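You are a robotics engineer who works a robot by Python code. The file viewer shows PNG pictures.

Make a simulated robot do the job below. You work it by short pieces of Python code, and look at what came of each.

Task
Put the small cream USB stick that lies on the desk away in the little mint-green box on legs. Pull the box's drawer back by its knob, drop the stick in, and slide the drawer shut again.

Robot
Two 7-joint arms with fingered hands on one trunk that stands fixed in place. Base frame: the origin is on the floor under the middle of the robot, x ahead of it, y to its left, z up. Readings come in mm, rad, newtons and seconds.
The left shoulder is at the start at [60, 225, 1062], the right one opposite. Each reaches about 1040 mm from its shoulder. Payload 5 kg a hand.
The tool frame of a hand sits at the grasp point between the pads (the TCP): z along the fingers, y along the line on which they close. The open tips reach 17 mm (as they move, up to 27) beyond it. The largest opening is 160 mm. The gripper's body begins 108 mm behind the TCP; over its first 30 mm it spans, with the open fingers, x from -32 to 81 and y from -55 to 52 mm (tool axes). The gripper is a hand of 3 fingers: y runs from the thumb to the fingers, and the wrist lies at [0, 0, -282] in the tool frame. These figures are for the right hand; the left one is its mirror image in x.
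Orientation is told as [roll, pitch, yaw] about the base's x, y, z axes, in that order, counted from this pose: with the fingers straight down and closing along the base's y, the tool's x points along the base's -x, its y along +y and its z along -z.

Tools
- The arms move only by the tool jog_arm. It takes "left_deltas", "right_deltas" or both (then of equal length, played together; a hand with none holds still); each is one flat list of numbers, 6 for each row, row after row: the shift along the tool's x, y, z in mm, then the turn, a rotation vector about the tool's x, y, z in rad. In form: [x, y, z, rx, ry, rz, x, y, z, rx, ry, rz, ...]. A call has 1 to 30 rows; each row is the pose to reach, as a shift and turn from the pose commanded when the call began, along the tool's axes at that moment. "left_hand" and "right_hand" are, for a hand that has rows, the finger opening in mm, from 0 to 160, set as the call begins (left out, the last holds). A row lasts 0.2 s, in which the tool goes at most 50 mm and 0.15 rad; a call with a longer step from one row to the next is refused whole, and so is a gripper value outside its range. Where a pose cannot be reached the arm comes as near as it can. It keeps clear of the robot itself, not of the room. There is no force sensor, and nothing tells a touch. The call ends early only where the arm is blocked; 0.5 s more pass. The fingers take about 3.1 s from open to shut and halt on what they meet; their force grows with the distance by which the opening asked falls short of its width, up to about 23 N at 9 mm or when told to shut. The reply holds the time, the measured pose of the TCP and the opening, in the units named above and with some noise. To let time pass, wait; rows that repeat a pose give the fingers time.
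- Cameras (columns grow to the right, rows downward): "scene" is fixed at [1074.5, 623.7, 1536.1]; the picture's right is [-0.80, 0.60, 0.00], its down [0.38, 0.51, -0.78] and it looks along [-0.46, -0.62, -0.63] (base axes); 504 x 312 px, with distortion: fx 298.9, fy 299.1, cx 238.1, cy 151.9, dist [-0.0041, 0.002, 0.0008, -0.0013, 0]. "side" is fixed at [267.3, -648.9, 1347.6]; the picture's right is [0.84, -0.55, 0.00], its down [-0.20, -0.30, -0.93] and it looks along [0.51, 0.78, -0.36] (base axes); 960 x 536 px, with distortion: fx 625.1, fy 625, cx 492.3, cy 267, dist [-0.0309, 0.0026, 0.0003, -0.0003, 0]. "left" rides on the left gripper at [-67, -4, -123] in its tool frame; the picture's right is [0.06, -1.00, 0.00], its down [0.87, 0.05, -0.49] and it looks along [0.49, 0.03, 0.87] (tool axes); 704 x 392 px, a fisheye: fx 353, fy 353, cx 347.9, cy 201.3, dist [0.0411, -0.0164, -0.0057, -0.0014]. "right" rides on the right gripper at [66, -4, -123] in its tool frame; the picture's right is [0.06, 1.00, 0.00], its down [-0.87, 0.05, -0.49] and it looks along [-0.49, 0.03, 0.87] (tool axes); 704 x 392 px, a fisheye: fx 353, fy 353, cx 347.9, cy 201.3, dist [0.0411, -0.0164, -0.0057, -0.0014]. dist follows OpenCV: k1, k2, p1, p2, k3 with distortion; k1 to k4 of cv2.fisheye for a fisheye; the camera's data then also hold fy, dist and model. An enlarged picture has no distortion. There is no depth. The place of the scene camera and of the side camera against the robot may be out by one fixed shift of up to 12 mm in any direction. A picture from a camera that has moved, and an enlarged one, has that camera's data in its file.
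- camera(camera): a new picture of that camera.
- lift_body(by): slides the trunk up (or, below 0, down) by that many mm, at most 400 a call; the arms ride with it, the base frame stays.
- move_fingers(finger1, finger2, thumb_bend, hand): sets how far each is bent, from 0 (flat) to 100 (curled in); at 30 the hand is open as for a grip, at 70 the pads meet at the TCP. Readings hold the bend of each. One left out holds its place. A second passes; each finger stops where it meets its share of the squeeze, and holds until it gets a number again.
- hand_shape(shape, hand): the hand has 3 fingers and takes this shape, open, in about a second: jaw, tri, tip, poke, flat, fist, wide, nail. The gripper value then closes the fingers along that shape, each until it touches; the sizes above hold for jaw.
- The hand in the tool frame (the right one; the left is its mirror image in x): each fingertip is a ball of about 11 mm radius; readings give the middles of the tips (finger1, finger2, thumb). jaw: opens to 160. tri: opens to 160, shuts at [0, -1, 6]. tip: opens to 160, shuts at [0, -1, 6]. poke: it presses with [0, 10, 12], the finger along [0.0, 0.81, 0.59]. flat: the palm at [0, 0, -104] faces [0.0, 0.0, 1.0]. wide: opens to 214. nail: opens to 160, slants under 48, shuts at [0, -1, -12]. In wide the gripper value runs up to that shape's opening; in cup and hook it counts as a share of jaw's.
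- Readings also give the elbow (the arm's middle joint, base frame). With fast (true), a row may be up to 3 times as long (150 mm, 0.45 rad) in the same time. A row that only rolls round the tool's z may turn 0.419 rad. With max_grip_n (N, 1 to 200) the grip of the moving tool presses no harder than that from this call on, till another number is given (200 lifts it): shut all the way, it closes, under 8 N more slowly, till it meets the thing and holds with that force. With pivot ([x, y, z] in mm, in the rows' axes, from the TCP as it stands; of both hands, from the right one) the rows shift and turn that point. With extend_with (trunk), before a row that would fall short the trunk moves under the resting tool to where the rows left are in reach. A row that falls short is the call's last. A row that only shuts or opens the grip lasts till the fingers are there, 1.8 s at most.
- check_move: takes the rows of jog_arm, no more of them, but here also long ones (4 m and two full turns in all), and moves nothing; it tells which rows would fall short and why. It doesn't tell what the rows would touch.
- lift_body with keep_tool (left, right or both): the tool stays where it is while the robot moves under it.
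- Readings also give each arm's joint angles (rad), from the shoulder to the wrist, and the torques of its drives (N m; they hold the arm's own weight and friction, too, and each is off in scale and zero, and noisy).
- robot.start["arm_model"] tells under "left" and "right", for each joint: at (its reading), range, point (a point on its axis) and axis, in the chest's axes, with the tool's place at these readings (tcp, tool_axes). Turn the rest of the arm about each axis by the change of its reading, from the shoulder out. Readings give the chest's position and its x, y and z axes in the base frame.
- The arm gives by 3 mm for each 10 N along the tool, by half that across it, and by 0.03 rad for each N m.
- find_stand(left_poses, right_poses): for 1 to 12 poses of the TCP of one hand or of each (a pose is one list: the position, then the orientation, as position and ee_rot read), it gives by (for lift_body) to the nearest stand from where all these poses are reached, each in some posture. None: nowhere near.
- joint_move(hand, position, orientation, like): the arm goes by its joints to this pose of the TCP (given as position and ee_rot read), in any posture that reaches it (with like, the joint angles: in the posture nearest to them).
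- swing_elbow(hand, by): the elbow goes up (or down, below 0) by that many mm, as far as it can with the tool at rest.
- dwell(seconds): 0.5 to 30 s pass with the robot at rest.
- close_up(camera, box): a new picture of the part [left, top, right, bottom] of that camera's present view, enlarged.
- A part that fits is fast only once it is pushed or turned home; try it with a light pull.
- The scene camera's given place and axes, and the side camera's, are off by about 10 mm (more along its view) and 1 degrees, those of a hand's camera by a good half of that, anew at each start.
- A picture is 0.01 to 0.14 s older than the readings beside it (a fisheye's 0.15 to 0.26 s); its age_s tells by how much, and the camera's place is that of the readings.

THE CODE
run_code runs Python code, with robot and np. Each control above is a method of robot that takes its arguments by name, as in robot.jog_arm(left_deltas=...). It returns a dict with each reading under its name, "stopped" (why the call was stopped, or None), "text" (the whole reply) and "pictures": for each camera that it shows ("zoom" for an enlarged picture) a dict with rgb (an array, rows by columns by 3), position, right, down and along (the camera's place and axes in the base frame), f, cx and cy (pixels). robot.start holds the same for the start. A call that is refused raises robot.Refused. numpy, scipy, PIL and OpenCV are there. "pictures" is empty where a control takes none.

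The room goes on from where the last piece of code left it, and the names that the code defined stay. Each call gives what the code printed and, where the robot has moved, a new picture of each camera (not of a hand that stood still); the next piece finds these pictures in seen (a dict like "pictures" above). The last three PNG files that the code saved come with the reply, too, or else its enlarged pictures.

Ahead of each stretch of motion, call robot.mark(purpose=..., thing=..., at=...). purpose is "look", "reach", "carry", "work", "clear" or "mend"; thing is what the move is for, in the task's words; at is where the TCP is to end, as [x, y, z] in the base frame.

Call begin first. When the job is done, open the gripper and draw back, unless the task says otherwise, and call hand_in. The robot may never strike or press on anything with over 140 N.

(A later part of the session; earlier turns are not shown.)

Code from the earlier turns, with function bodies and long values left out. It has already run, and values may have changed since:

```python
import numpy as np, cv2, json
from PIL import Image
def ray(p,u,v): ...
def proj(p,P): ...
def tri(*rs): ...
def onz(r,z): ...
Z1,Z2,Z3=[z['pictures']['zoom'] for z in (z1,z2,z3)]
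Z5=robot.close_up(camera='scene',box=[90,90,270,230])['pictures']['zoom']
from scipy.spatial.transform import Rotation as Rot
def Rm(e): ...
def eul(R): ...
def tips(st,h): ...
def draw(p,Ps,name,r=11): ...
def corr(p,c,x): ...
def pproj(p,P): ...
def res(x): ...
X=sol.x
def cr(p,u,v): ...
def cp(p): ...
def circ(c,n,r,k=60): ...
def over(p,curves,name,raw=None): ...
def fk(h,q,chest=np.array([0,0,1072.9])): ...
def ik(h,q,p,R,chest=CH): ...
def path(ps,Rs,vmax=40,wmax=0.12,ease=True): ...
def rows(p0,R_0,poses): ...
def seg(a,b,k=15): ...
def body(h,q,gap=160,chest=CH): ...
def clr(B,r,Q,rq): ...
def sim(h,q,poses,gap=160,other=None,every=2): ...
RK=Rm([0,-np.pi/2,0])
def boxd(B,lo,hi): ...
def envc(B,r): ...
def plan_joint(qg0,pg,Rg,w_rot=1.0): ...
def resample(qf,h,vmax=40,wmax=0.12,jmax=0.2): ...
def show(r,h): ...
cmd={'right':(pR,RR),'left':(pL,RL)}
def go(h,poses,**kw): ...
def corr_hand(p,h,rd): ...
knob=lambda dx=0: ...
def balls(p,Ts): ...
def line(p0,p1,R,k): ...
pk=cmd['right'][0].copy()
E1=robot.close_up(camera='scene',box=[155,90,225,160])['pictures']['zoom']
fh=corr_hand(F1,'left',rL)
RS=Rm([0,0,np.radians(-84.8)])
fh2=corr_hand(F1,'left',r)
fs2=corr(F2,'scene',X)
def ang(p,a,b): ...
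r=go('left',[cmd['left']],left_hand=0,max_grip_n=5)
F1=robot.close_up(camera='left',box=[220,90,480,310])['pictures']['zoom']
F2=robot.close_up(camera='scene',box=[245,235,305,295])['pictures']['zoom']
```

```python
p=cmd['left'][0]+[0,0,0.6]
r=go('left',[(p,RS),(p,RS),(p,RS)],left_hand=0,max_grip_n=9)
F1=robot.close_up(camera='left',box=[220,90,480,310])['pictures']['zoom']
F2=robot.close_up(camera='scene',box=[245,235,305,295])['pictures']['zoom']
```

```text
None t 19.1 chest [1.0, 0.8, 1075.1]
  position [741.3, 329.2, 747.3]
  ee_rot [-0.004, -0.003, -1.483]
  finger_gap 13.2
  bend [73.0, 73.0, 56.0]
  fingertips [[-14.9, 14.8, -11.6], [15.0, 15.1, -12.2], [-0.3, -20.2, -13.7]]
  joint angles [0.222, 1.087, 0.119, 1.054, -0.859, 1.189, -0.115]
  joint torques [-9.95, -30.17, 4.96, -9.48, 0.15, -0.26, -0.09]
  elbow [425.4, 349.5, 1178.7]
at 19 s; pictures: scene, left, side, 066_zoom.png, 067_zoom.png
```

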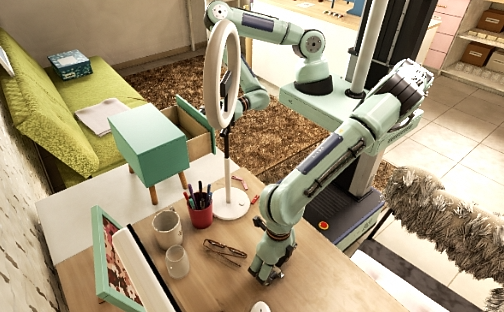

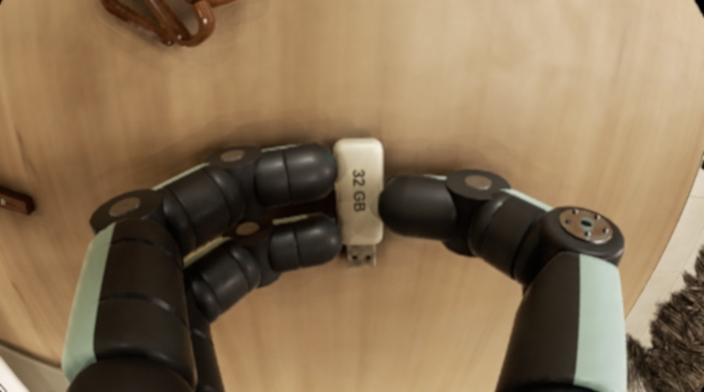

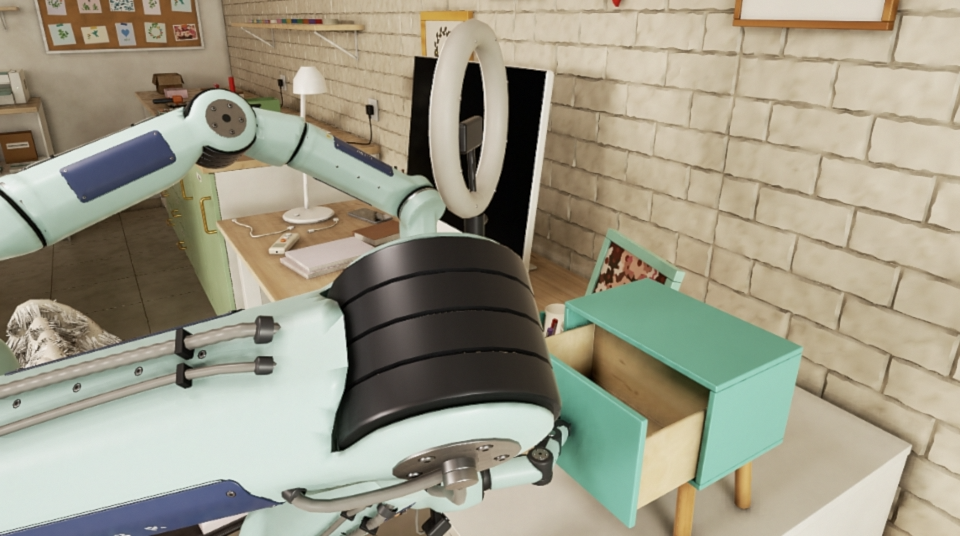

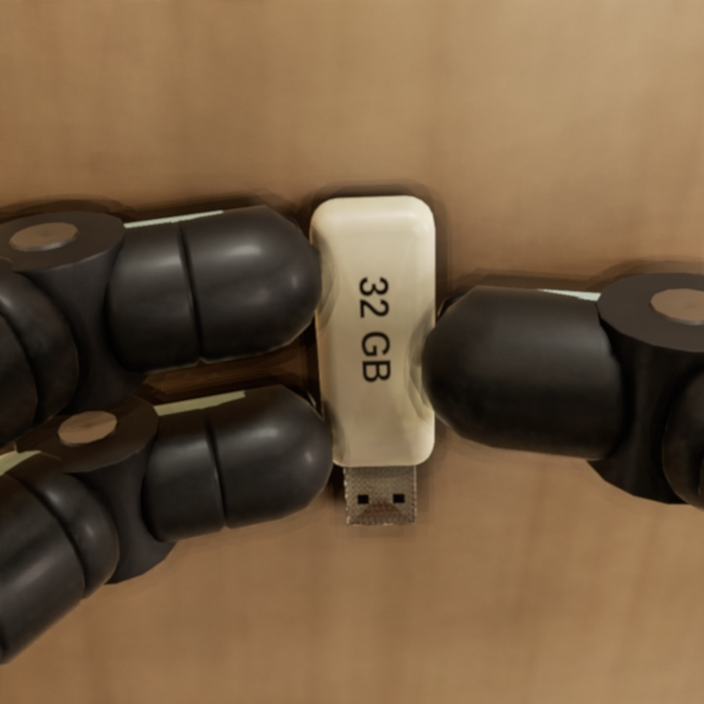

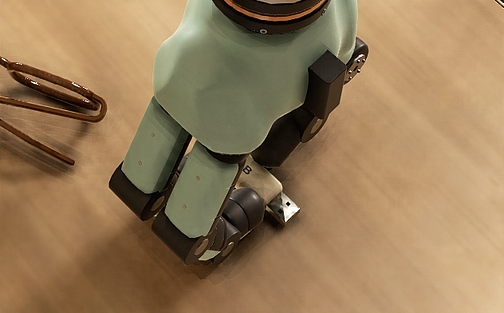

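```python
robot.mark(purpose='carry',thing='the cream USB stick',at=[741,329,787])
p=cmd['left'][0]
r=go('left',[(p+[0,0,8*k],RS) for k in range(1,6)])
F1=robot.close_up(camera='left',box=[220,90,480,310])['pictures']['zoom']
F2=robot.close_up(camera='scene',box=[245,225,305,285])['pictures']['zoom']
```

```text
None t 20.6 chest [1.0, 0.8, 1075.1]
  position [741.4, 332.2, 788.4]
  ee_rot [-0.004, -0.003, -1.483]
  finger_gap 12.7
  bend [73.0, 73.0, 56.0]
  fingertips [[-14.9, 14.8, -11.6], [15.0, 15.1, -12.2], [-0.4, -20.7, -13.0]]
  joint angles [0.202, 1.03, 0.113, 1.063, -0.855, 1.248, -0.147]
  joint torques [-10.01, -29.4, 4.8, -9.63, 0.14, -0.24, -0.1]
  elbow [419.5, 351.2, 1205.2]
at 21 s; pictures: scene, right, left, side, 070_zoom.png, 071_zoom.png
```

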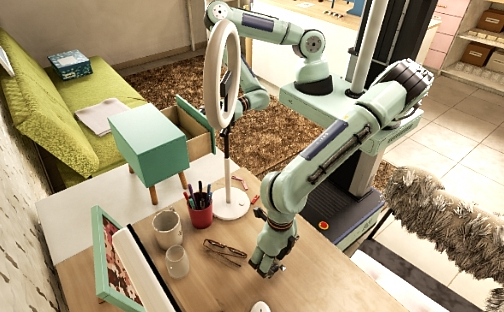

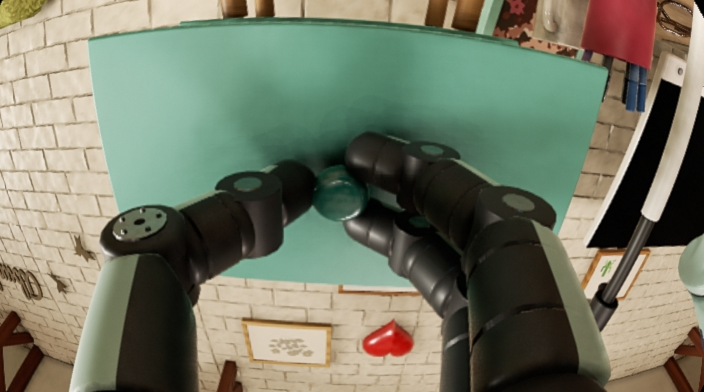

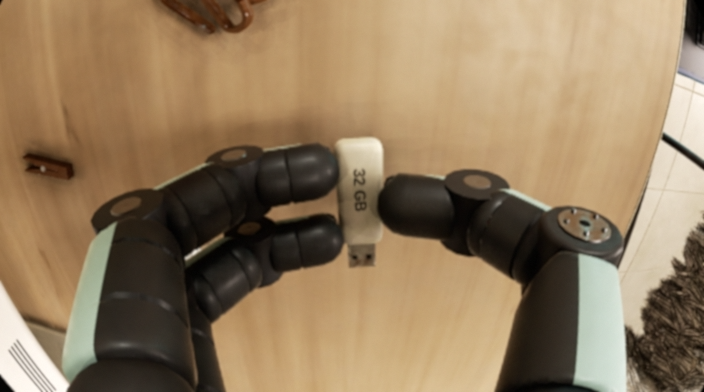

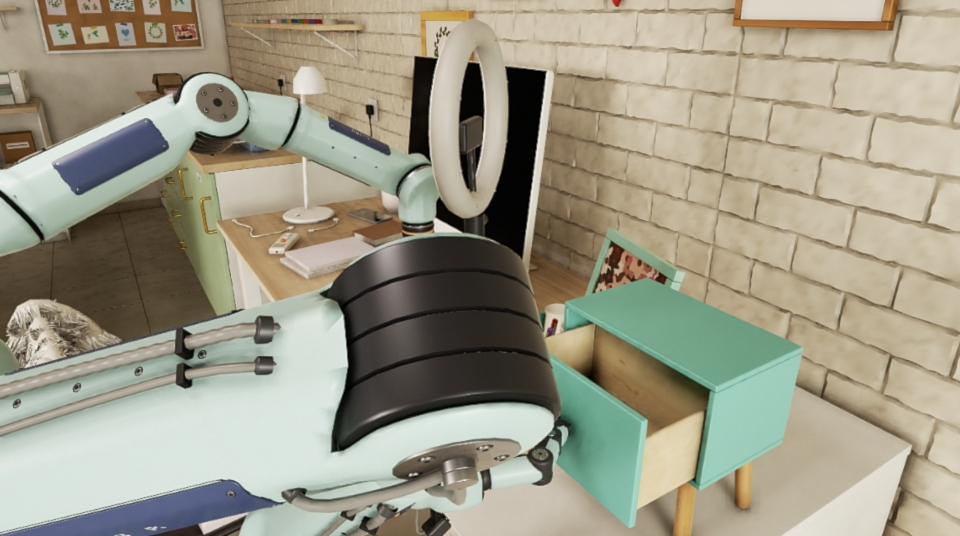

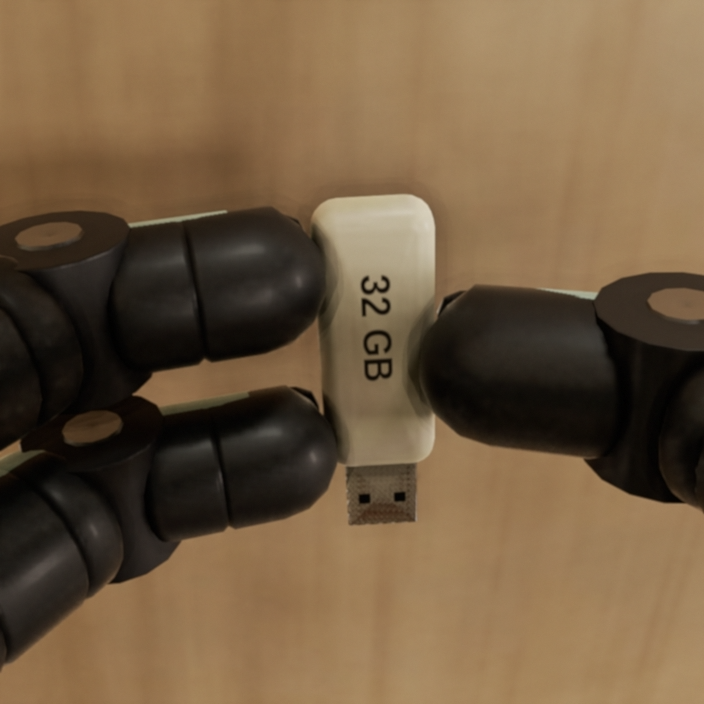

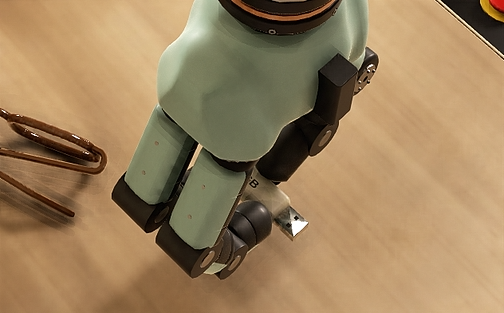

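```python
qL=np.array(r['left_joint angles']);BR,rR,_=body('right',np.array(r['right_joint angles']),15)
cmd['left']=(np.array([741.4,330.5,788.2]),RS)
RD=Rm([0,np.radians(-18),0]);zD=RD[:,2]
pD=np.array([727,-212,940.]);pPre=pD-zD*92
def Ry(yaw,pit): return Rot.from_euler('y',-pit,degrees=True).as_matrix()@Rm([0,0,np.radians(yaw)])
P2=path([cmd['left'][0],[650,300,920],[490,140,1040],[462,-50,1080],[565,-200,1075],pPre],
      [RS,Ry(-72,2),Ry(-42,8),Ry(-18,12),Ry(-4,17),RD],vmax=38,wmax=0.11)
q2=sim('left',qL,P2,gap=20,other=(BR,rR),every=2)
q3=sim('left',q2,[(pD,RD)],gap=20,other=(BR,rR))
print(len(P2),pPre,[round(float(np.linalg.norm(a[0]-b[0]))) for a,b in zip(P2[1:],P2)])
print(robot.check_move(left_deltas=rows(*cmd['left'],(P2+[(pD,RD)])[:30]))['text'])
```

```text
0 [731. 330. 806.] err 0.0 q [ 0.19  0.97  0.11  1.14 -0.85  1.23 -0.09] elb [ 407.  352. 1234.] wr [ 730.  330. 1088.] ring 138 other 330
2 [691. 319. 869.] err 0.0 q [ 0.16  0.78  0.11  1.35 -0.83  1.2   0.06] elb [ 366.  356. 1300.] wr [ 686.  319. 1150.] ring 131 other 330
4 [646. 298. 924.] err 0.0 q [ 0.11  0.6   0.1   1.55 -0.81  1.18  0.24] elb [ 317.  354. 1355.] wr [ 635.  298. 1206.] ring 124 other 330
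6 [593. 265. 967.] err 0.0 q [ 0.03  0.43  0.1   1.75 -0.78  1.13  0.49] elb [ 263.  347. 1399.] wr [ 574.  266. 1248.] ring 120 other 330
8 [ 543.  221. 1001.] err 0.0 q [-0.07  0.3   0.11  1.91 -0.78  1.12  0.75] elb [ 213.  338. 1427.] wr [ 516.  223. 1281.] ring 123 other 330
10 [ 501.  166. 1030.] err 0.0 q [-0.2   0.21  0.14  2.01 -0.8   1.14  1.06] elb [ 179.  329. 1443.] wr [ 466.  167. 1309.] ring 108 other 291
12 [ 480.   98. 1054.] err 0.0 q [-0.34  0.22  0.19  2.   -0.83  1.19  1.39] elb [ 175.  311. 1449.] wr [ 436.   99. 1332.] ring 78 other 237
14 [ 467.   26. 1071.] err 0.0 q [-0.47  0.29  0.23  1.94 -0.86  1.25  1.69] elb [ 189.  281. 1450.] wr [ 417.   27. 1348.] ring 64 other 184
16 [ 462.  -48. 1080.] err 0.0 q [-0.61  0.4   0.24  1.83 -0.91  1.3   1.98] elb [ 211.  237. 1446.] wr [ 404.  -48. 1356.] ring 82 other 133
18 [ 483. -119. 1079.] err 0.0 q [-0.7   0.55  0.23  1.66 -0.96  1.34  2.13] elb [ 240.  181. 1431.] wr [ 416. -118. 1353.] ring 107 other 94
20 [ 529. -178. 1077.] err 0.0 q [-0.76  0.73  0.19  1.41 -1.    1.41  2.17] elb [ 269.  122. 1401.] wr [ 452. -178. 1348.] ring 117 other 82
22 [ 596. -205. 1069.] err 0.0 q [-0.76  0.89  0.15  1.14 -1.03  1.47  2.13] elb [ 301.   80. 1361.] wr [ 512. -205. 1338.] ring 119 other 90
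24 [ 666. -211. 1042.] err 0.0 q [-0.71  1.07  0.12  0.86 -1.04  1.52  2.02] elb [ 338.   49. 1306.] wr [ 580. -211. 1310.] ring 100 other 73
26 [ 699. -212. 1027.] err 0.0 q [-0.69  1.17  0.1   0.68 -1.05  1.58  1.93] elb [ 354.   32. 1270.] wr [ 612. -212. 1295.] ring 81 other 70
0 [ 727. -212.  940.] err 0.0 q [-0.63  1.29  0.12  0.67 -1.03  1.43  2.  ] elb [ 377.   27. 1224.] wr [ 640. -212. 1208.] ring 53 other 44
27 [ 698.57043652 -212.         1027.4971995 ] [38, 38, 38, 38, 38, 38, 38, 38, 38, 38, 37, 38, 38, 38, 38, 38, 37, 38, 38, 37, 37, 37, 38, 38, 24, 11]
every row is in reach
left fingertips at the last pose, as now bent (base frame): [[738.0, -196.0, 949.0], [709.0, -196.0, 940.0], [723.0, -232.0, 946.0]]
at 21 s; pictures: scene, side
```

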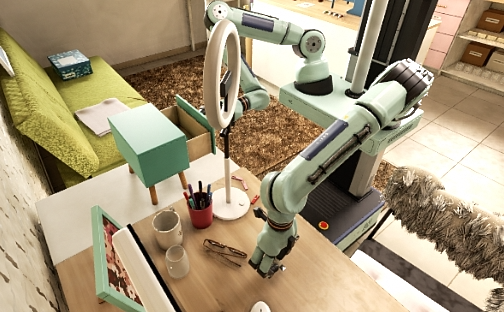

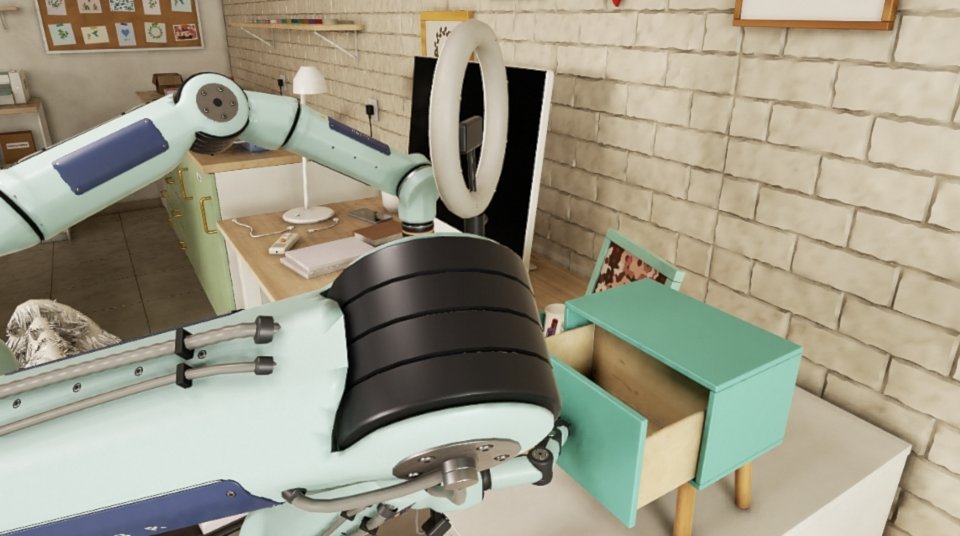

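```python
robot.mark(purpose='carry',thing='the cream USB stick',at=[699,-212,1027])
r=go('left',P2)
print(r['right_position'],r['right_finger_gap'],r['right_elbow'])
B,rr,_=body('left',np.array(r['left_joint angles']),20);print(envc(B,rr))
G1=robot.close_up(camera='left',box=[150,20,550,380])['pictures']['zoom']
G2=robot.close_up(camera='side',box=[500,180,760,460])['pictures']['zoom']
G3=robot.close_up(camera='scene',box=[130,50,260,160])['pictures']['zoom']
```

```text
None t 26.5 chest [0.0, 0.5, 1072.6]
  position [698.9, -208.5, 1029.9]
  ee_rot [-0.004, -0.311, 0.0]
  finger_gap 12.8
  bend [73.0, 73.0, 56.0]
  fingertips [[-14.9, 14.8, -11.6], [15.0, 15.1, -12.2], [-0.2, -19.4, -13.1]]
  joint angles [-0.679, 1.166, 0.129, 0.686, -1.066, 1.581, 1.936]
  joint torques [-7.6, -29.5, 2.95, -11.92, -0.3, -0.48, -0.19]
  elbow [357.9, 38.5, 1258.6]
[634.8, -199.9, 922.9] 13.2 [385.5, -425.9, 1182.9]
(78, 41, 255)
at 27 s; pictures: scene, left, side, 076_zoom.png, 077_zoom.png, 078_zoom.png
```

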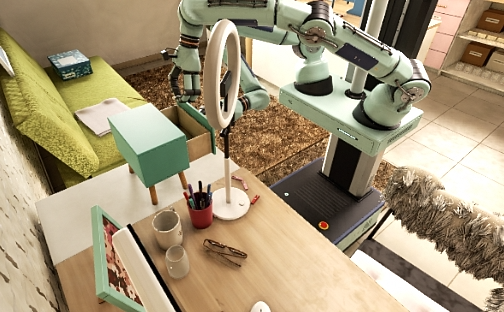

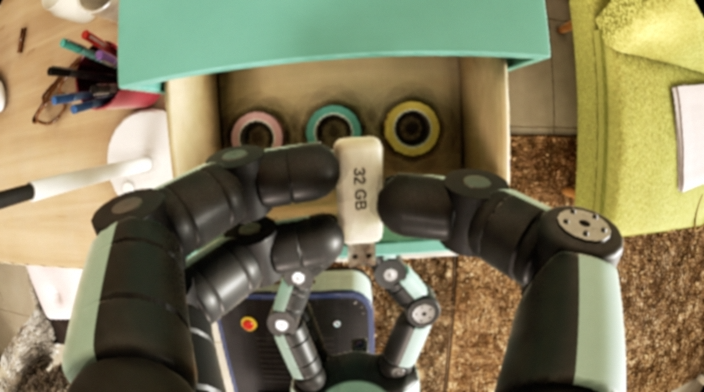

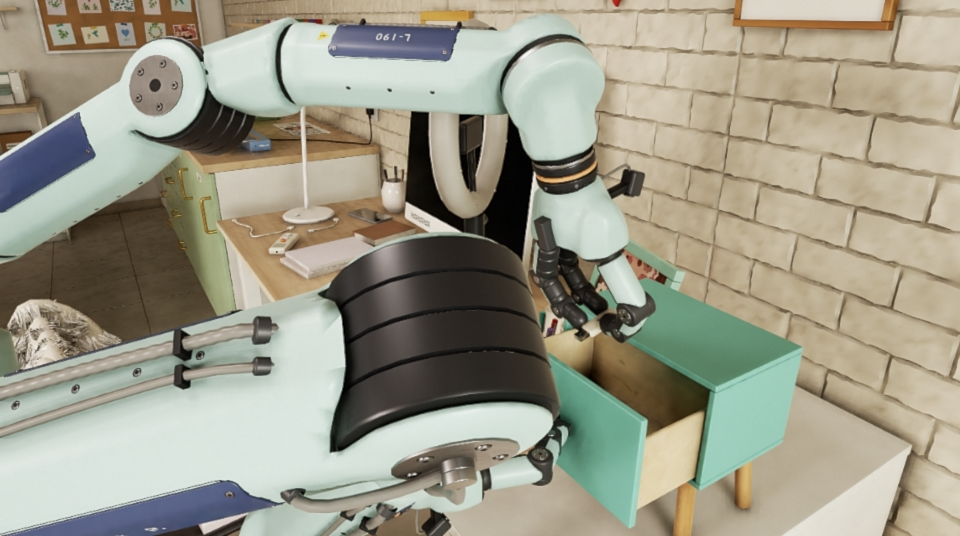

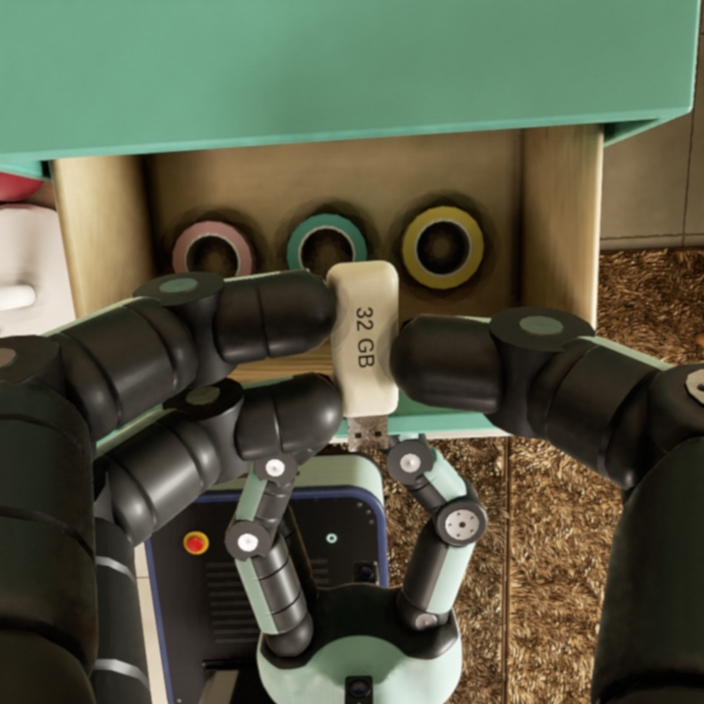

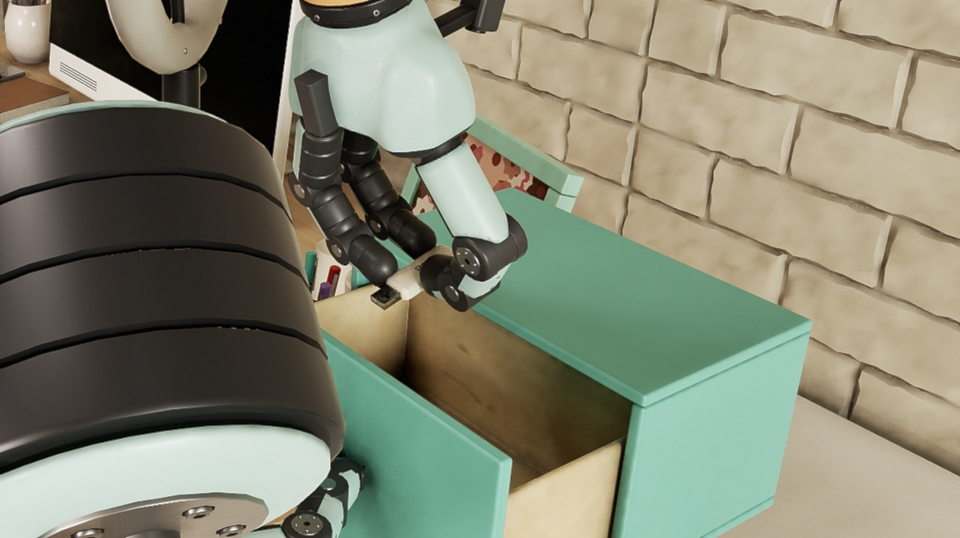

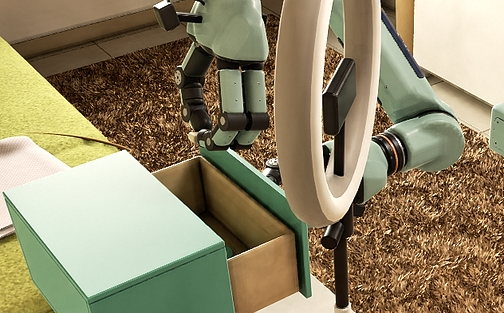

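```python
g=corr_hand(G1,'left',r);gs=corr(G2,'side',X);gc=corr(G3,'scene',X)
print('carcass front top edge',[onz(ray(g,*q),991) for q in((5,163),(350,137),(692,108))])
print('panel top back/front',[onz(ray(g,*q),990) for q in((480,412),(480,436))])
for z in(865,872,880):
    print(z,'floor corners',[onz(ray(g,*q),z) for q in((148,156),(522,130),(520,300),(160,300))])
for z in (880,888):
  print(z,'rolls',[(onz(ray(g,*q),z),round(float(np.linalg.norm(onz(ray(g,q[0]-41,q[1]),z)-onz(ray(g,q[0]+41,q[1]),z))),1)) for q in((212,260),(327,253),(443,247))])
print('side walls top',[onz(ray(g,*q),958) for q in((55,160),(603,126),(596,320))])
print('back corner top +y',onz(ray(gs,408,310),958), 'back bottom edge',[onz(ray(gs,*q),870) for q in((520,465),(545,478))])
print(tri(ray(g,443,247),ray(corr(E1,'scene',X),236,218)),tri(ray(g,327,253),ray(corr(E1,'scene',X),236,218)))
print('plug',tri(ray(g,368,440),ray(gs,382,298)),'back',tri(ray(g,365,266),ray(gc,192,138)))
```

```text
carcass front top edge [array([759.4, -93.1, 991. ]), array([ 761.4, -210.7,  991. ]), array([ 764.3, -323.2,  991. ])]
panel top back/front [array([ 662.8, -254.4,  990. ]), array([ 653.3, -254.4,  990. ])]
865 floor corners [array([783.1, -94.9, 865. ]), array([ 785.6, -308.1,  865. ]), array([ 689.8, -308.6,  865. ]), array([700.6, -91.4, 865. ])]
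872 floor corners [array([781.7, -97.5, 872. ]), array([ 784.2, -305.8,  872. ]), array([ 690.6, -306.4,  872. ]), array([701.2, -94.1, 872. ])]
880 floor corners [array([ 780.2, -100.5,  880. ]), array([ 782.6, -303.3,  880. ]), array([ 691.5, -303.8,  880. ]), array([701.8, -97.2, 880. ])]
880 rolls [(array([ 722.9, -129.7,  880. ]), 46.7), (array([ 723.4, -195.1,  880. ]), 46.4), (array([ 723.4, -260.3,  880. ]), 45.9)]
888 rolls [(array([ 722.9, -131.9,  888. ]), 45.4), (array([ 723.4, -195.5,  888. ]), 45.0), (array([ 723.4, -258.9,  888. ]), 44.7)]
side walls top [array([765.8, -92.2, 958. ]), array([ 766.8, -309.9,  958. ]), array([ 690.3, -310.8,  958. ])]
back corner top +y [ 760.1 -130.8  958. ] back bottom edge [array([ 793.6, -212.4,  870. ]), array([ 797. , -231.1,  870. ])]
(array([ 701.3, -255.3,  839.3]), [25.0, 25.0]) (array([ 714.3, -191.2,  883. ]), [10.0, 10.0])
plug (array([ 667.5, -210.4, 1029. ]), [1.9, 1.9]) back (array([ 719.2, -212.4, 1041.8]), [1.2, 1.2])
at 27 s; pictures: none, as the robot has not moved
```

```python
cmd['left']=(np.array([698.9,-209.5,1029.5]),RD)
pD=np.array([729,-225.5,936.])
P3=[(np.array([703.5,-217,1015.]),RD),(pD-zD*58+[0,1.5,0],RD),(pD-zD*34,RD),(pD-zD*15,RD),(pD-zD*4,RD),(pD,RD)]
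q3=sim('left',np.array(r['left_joint angles']),P3,gap=20,other=(BR,rR),every=1)
# the small block on the side of the hand, in the tool frame
Rl=Rm(r['left_ee_rot']);o,d=ray(gs,325,135);ot=Rl.T@(o-np.array(r['left_position']));dt=Rl.T@d
print('block low corner',[ (ot+dt*(y-ot[1])/dt[1]).round() for y in(0,15,30)])
print(robot.check_move(left_deltas=rows(*cmd['left'],P3))['text'])
```

```text
0 [ 704. -217. 1015.] err 0.0 q [-0.68  1.21  0.12  0.64 -1.07  1.58  1.93] elb [ 359.   27. 1257.] wr [ 616. -217. 1283.] ring 77 other 62
1 [ 711. -224.  991.] err 0.0 q [-0.68  1.26  0.13  0.6  -1.07  1.56  1.94] elb [ 365.   18. 1237.] wr [ 624. -224. 1259.] ring 74 other 52
2 [ 718. -226.  968.] err 0.0 q [-0.66  1.3   0.13  0.58 -1.07  1.53  1.95] elb [ 370.   15. 1223.] wr [ 631. -225. 1236.] ring 69 other 48
3 [ 724. -226.  950.] err 0.0 q [-0.65  1.33  0.13  0.57 -1.06  1.51  1.96] elb [ 374.   14. 1211.] wr [ 637. -225. 1218.] ring 65 other 46
4 [ 728. -226.  940.] err 0.0 q [-0.65  1.35  0.13  0.56 -1.06  1.5   1.96] elb [ 377.   12. 1204.] wr [ 641. -225. 1208.] ring 64 other 43
5 [ 729. -226.  936.] err 0.0 q [-0.64  1.35  0.13  0.56 -1.06  1.49  1.96] elb [ 377.   12. 1202.] wr [ 642. -225. 1204.] ring 64 other 42
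block low corner [array([  41.,   -0., -124.]), array([  32.,   15., -114.]), array([  23.,   30., -103.])]
every row is in reach
left fingertips at the last pose, as now bent (base frame): [[739.0, -212.0, 943.0], [711.0, -212.0, 934.0], [725.0, -247.0, 940.0]]
at 27 s; pictures: scene, side
```

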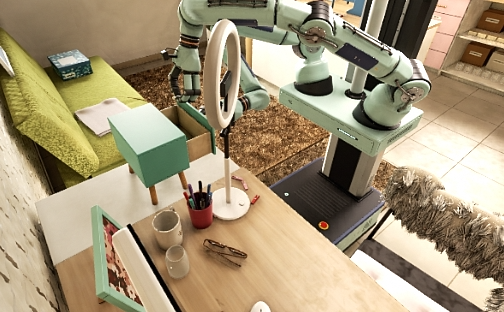

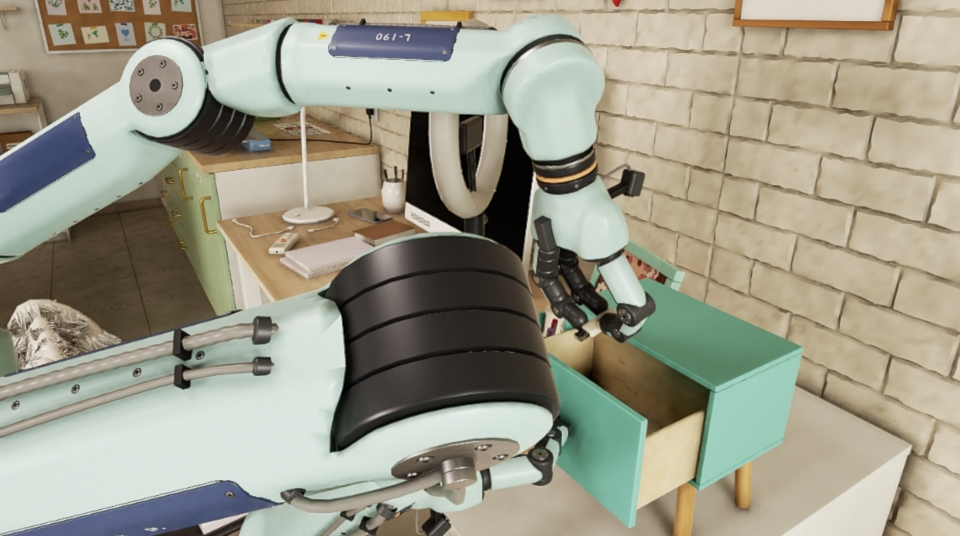

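```python
robot.mark(purpose='carry',thing='the cream USB stick',at=[729,-225.5,936])
r=go('left',P3)
G1=robot.close_up(camera='left',box=[200,40,520,330])['pictures']['zoom']
G2=robot.close_up(camera='side',box=[520,220,760,460])['pictures']['zoom']
g=corr_hand(G1,'left',r)
```

```text
None t 28.1 chest [0.0, 0.5, 1072.6]
  position [728.4, -226.0, 936.4]
  ee_rot [-0.006, -0.312, 0.002]
  finger_gap 12.8
  bend [73.0, 73.0, 56.0]
  fingertips [[-14.9, 14.8, -11.6], [15.0, 15.1, -12.2], [-0.2, -19.4, -13.1]]
  joint angles [-0.648, 1.347, 0.119, 0.565, -1.038, 1.478, 1.963]
  joint torques [-8.59, -32.1, 2.82, -10.91, -0.25, -0.76, -0.04]
  elbow [376.9, 14.0, 1191.2]
at 28 s; pictures: scene, left, side, 083_zoom.png, 084_zoom.png
```

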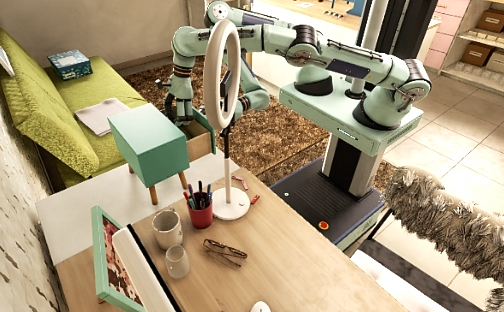

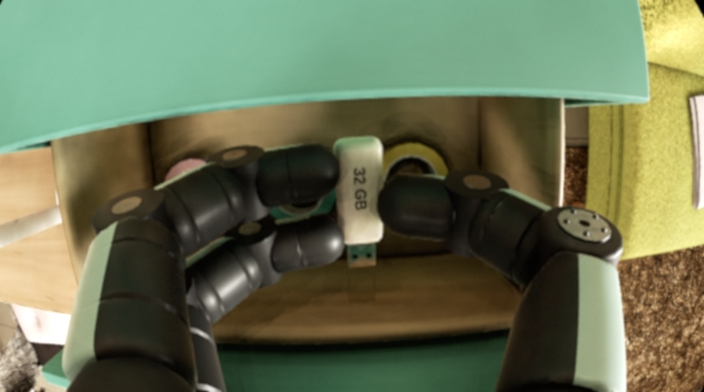

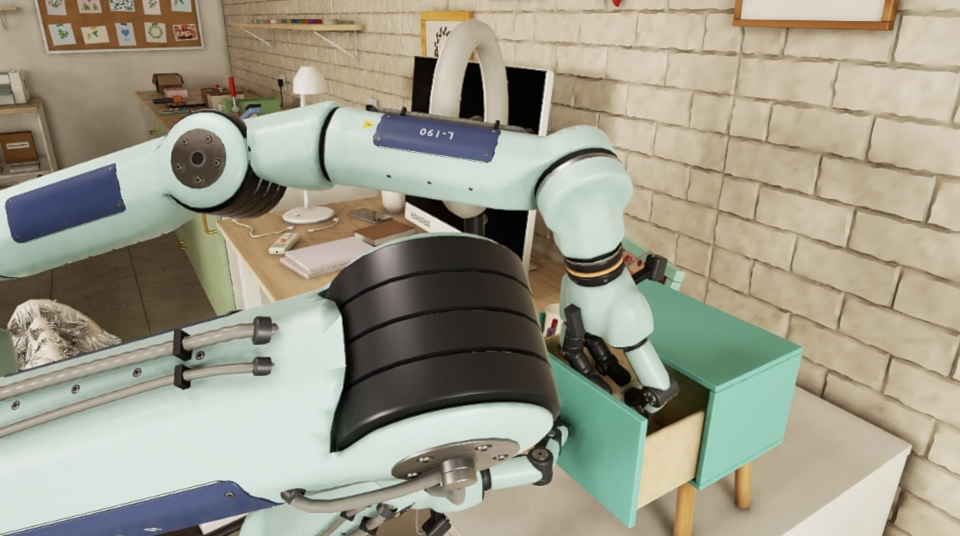

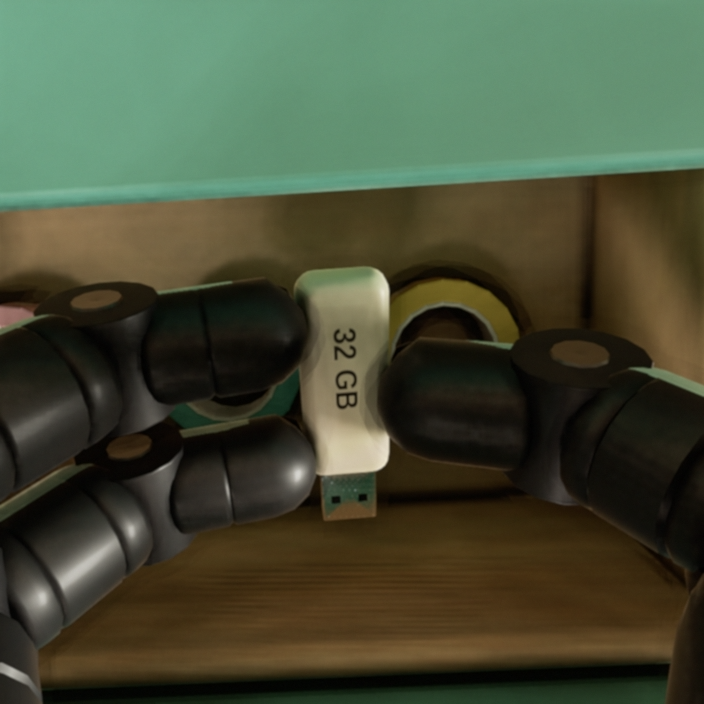

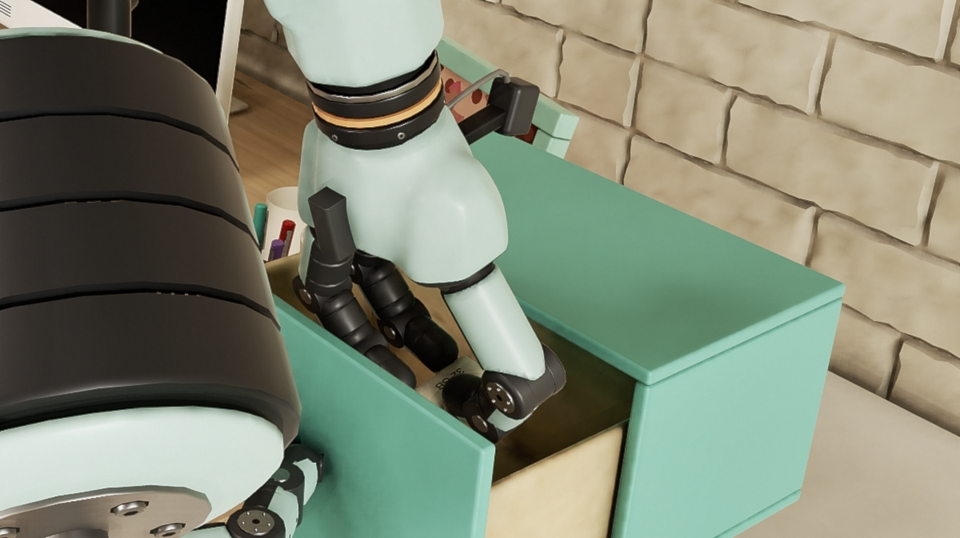

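```python
robot.mark(purpose='clear',thing='the cream USB stick',at=[729,-225.5,936])
r=go('left',[cmd['left']],left_hand=32)
G1=robot.close_up(camera='left',box=[200,40,520,330])['pictures']['zoom']
```

```text
None t 29.6 chest [0.0, 0.6, 1072.6]
  position [728.5, -226.0, 936.7]
  ee_rot [-0.008, -0.315, 0.003]
  finger_gap 31.3
  bend [67.0, 67.0, 52.0]
  fingertips [[-14.7, 26.6, -11.8], [14.8, 25.9, -11.5], [0.3, -28.0, -12.9]]
  joint angles [-0.646, 1.347, 0.119, 0.565, -1.038, 1.477, 1.963]
  joint torques [-8.56, -31.49, 2.8, -11.37, -0.32, -0.66, -0.11]
  elbow [378.1, 13.0, 1193.0]
at 30 s; pictures: scene, left, side, 087_zoom.png
```

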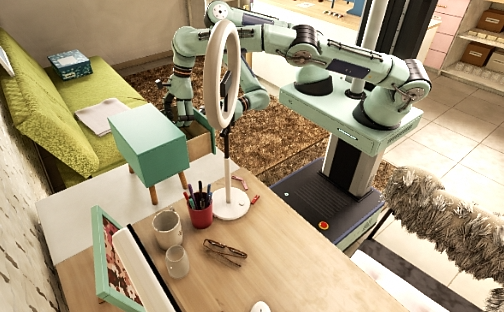

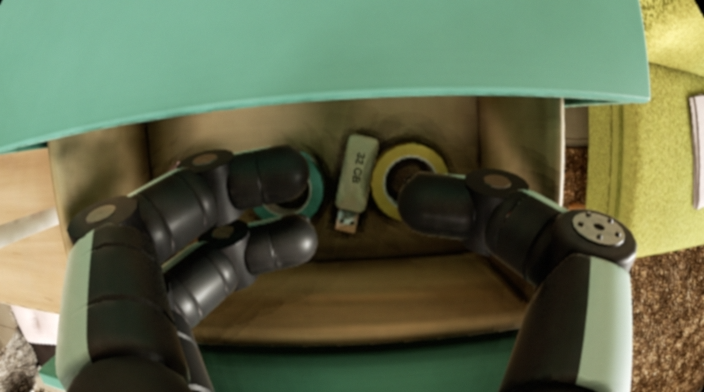

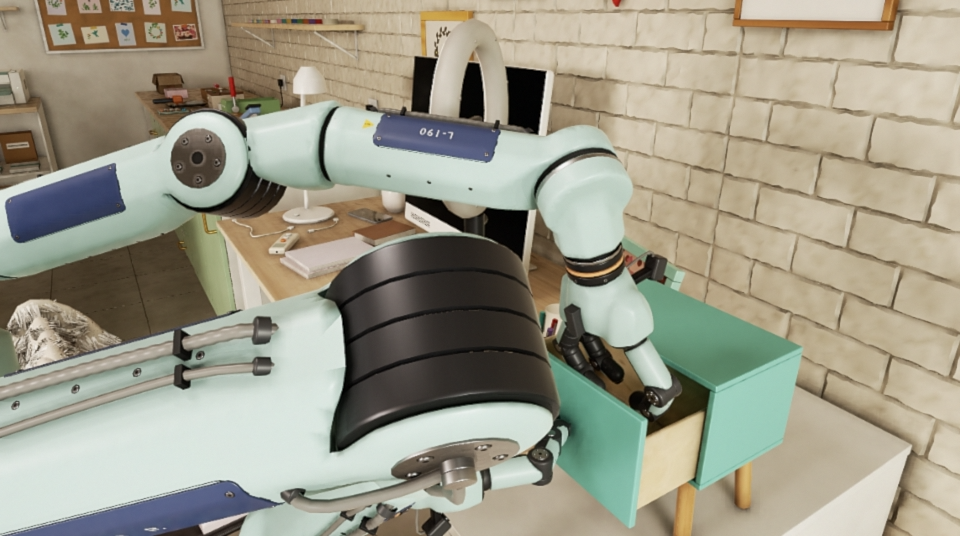

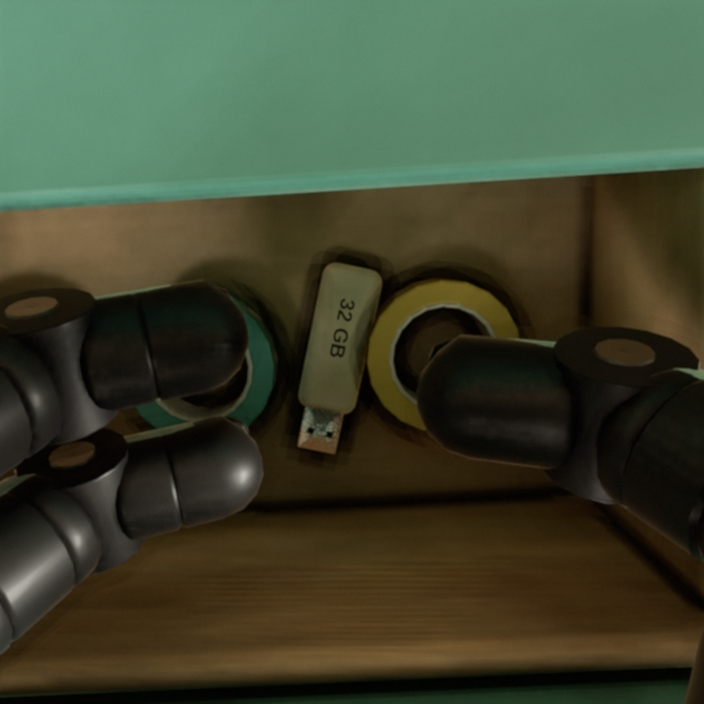

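```python
up=[(pD-zD*18,RD),(pD-zD*48+[0,1,0],RD),(pD-zD*84+[0,3,0],RD)]
P4=up+path([up[-1][0],[660,-214,1062],[565,-198,1085],[455,-50,1092],[465,150,1100]],[RD,RD,Ry(-2,17),Ry(-8,13),Ry(-12,8)],vmax=44,wmax=0.11,ease=False)
P4=P4[:-1]+[((P4[-2][0]*.3+P4[-1][0]*.7),P4[-1][1]),P4[-1]]
sim('left',np.array(r['left_joint angles']),P4,gap=32,other=(BR,rR),every=2)
t=robot.check_move(left_deltas=rows(*cmd['left'],P4))['text'];print(t)
if 'every row is in reach' in t:
    robot.mark(purpose='clear',thing="the box's drawer",at=[465,150,1100])
    r=go('left',P4);show(r,'right')
```

```text
0 [ 723. -226.  953.] err 0.0 q [-0.66  1.32  0.11  0.57 -1.04  1.51  1.95] elb [ 373.   13. 1214.] wr [ 636. -225. 1221.] ring 66 other 48
2 [ 703. -222. 1016.] err 0.0 q [-0.7   1.23  0.1   0.6  -1.05  1.6   1.91] elb [ 358.   19. 1251.] wr [ 616. -222. 1284.] ring 82 other 63
4 [ 640. -211. 1070.] err 0.0 q [-0.74  1.    0.12  0.93 -1.04  1.55  2.05] elb [ 322.   58. 1330.] wr [ 554. -211. 1338.] ring 118 other 100
6 [ 558. -195. 1086.] err 0.0 q [-0.78  0.8   0.16  1.26 -1.02  1.46  2.2 ] elb [ 280.   99. 1386.] wr [ 477. -195. 1355.] ring 118 other 94
8 [ 494. -140. 1089.] err 0.0 q [-0.75  0.6   0.2   1.58 -0.97  1.38  2.25] elb [ 243.  161. 1426.] wr [ 421. -140. 1361.] ring 111 other 96
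10 [ 456.  -64. 1091.] err 0.0 q [-0.67  0.4   0.22  1.81 -0.92  1.32  2.19] elb [ 206.  228. 1448.] wr [ 391.  -64. 1366.] ring 89 other 128
12 [ 456.   22. 1095.] err 0.0 q [-0.54  0.25  0.2   1.92 -0.86  1.31  1.99] elb [ 174.  282. 1455.] wr [ 401.   22. 1371.] ring 72 other 189
14 [ 460.  107. 1098.] err 0.0 q [-0.41  0.13  0.15  1.97 -0.82  1.33  1.74] elb [ 142.  320. 1455.] wr [ 416.  108. 1377.] ring 105 other 261
16 [ 465.  150. 1100.] err 0.0 q [-0.35  0.09  0.11  1.97 -0.8   1.34  1.6 ] elb [ 130.  333. 1454.] wr [ 426.  150. 1379.] ring 133 other 299
every row is in reach
left fingertips at the last pose, as now bent (base frame): [[483.0, 172.0, 1104.0], [454.0, 178.0, 1100.0], [458.0, 122.0, 1101.0]]
None t 33.4 chest [-0.6, 0.8, 1073.4]
  position [466.5, 148.8, 1100.0]
  ee_rot [0.018, -0.14, -0.212]
  finger_gap 31.9
  bend [67.0, 67.0, 52.0]
  fingertips [[-15.4, 27.0, -11.0], [14.8, 25.9, -11.5], [0.3, -28.0, -12.9]]
  joint angles [-0.339, 0.096, 0.113, 1.972, -0.794, 1.332, 1.604]
  joint torques [-4.37, -9.64, 4.36, -11.09, -0.13, -0.43, -0.1]
  elbow [128.8, 334.3, 1447.7]
None t 33.4 chest [-0.6, 0.8, 1073.4]
  position [634.8, -199.8, 922.9]
  ee_rot [-1.106, -1.568, 1.106]
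  finger_gap 13.2
  bend [69.0, 68.0, 66.0]
  fingertips [[15.0, 14.0, 5.8], [-15.2, 14.3, 6.4], [-0.9, -19.6, 4.2]]
  joint angles [0.471, 1.007, 0.37, 2.454, 0.522, -2.206, -1.515]
  joint torques [-5.72, -18.03, 7.45, 2.74, -1.15, -1.69, 0.18]
  elbow [385.5, -425.9, 1182.9]
at 33 s; pictures: scene, right, left, side
```

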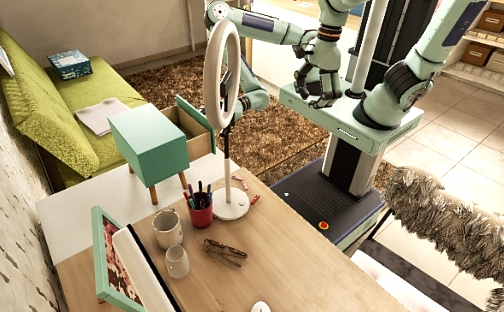

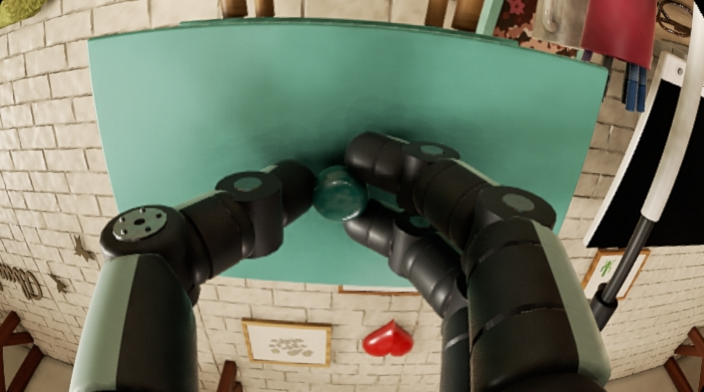

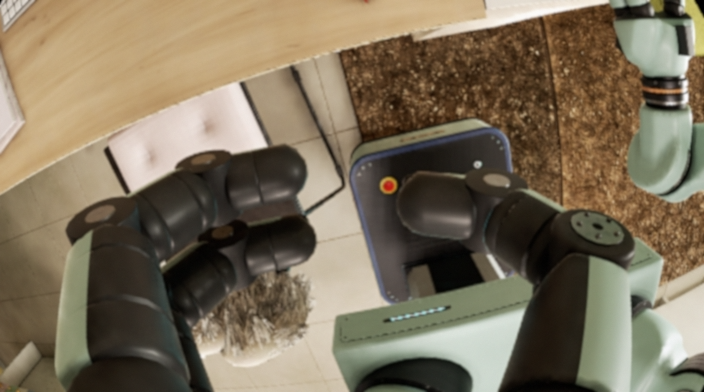

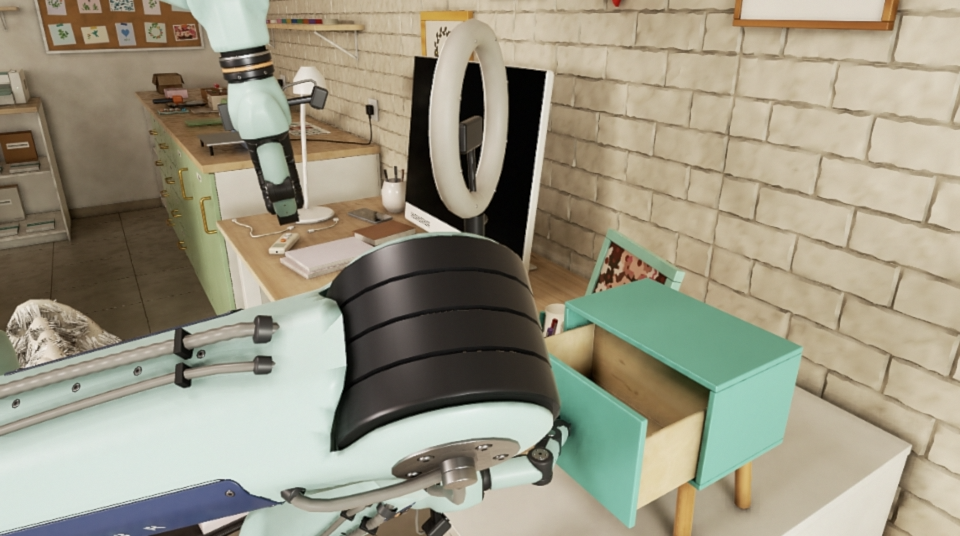

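```python
robot.mark(purpose='work',thing="the box's drawer",at=[733,-199,923.5])
pe=pk+[1.5,0,0]
L=line(cmd['right'][0],pe-[2.5,0,0],RK,10)+[(pe,RK)]
r=go('right',L)
D4=robot.close_up(camera='side',box=[540,260,840,536])['pictures']['zoom']
D3=robot.close_up(camera='scene',box=[90,90,270,230])['pictures']['zoom']
a=Z1['rgb'][:, 380:760];b=D4['rgb'][:,380:760]
Image.fromarray(np.hstack([a,b])).save('cmp.png')
Image.fromarray(np.vstack([Z5['rgb'],D3['rgb']])).save('cmp2.png')
```

```text
None t 35.9 chest [0.7, 1.7, 1072.2]
  position [733.2, -199.7, 922.7]
  ee_rot [-1.109, -1.569, 1.109]
  finger_gap 13.1
  bend [69.0, 68.0, 66.0]
  fingertips [[15.0, 14.0, 5.8], [-15.2, 14.3, 6.4], [-0.9, -19.6, 4.2]]
  joint angles [0.339, 0.977, 0.3, 2.183, 0.426, -1.85, -1.581]
  joint torques [-7.13, -22.22, 8.28, -0.53, -1.35, -2.27, 0.17]
  elbow [398.1, -390.0, 1205.1]
at 36 s; pictures: scene, right, side, cmp.png, cmp2.png
```

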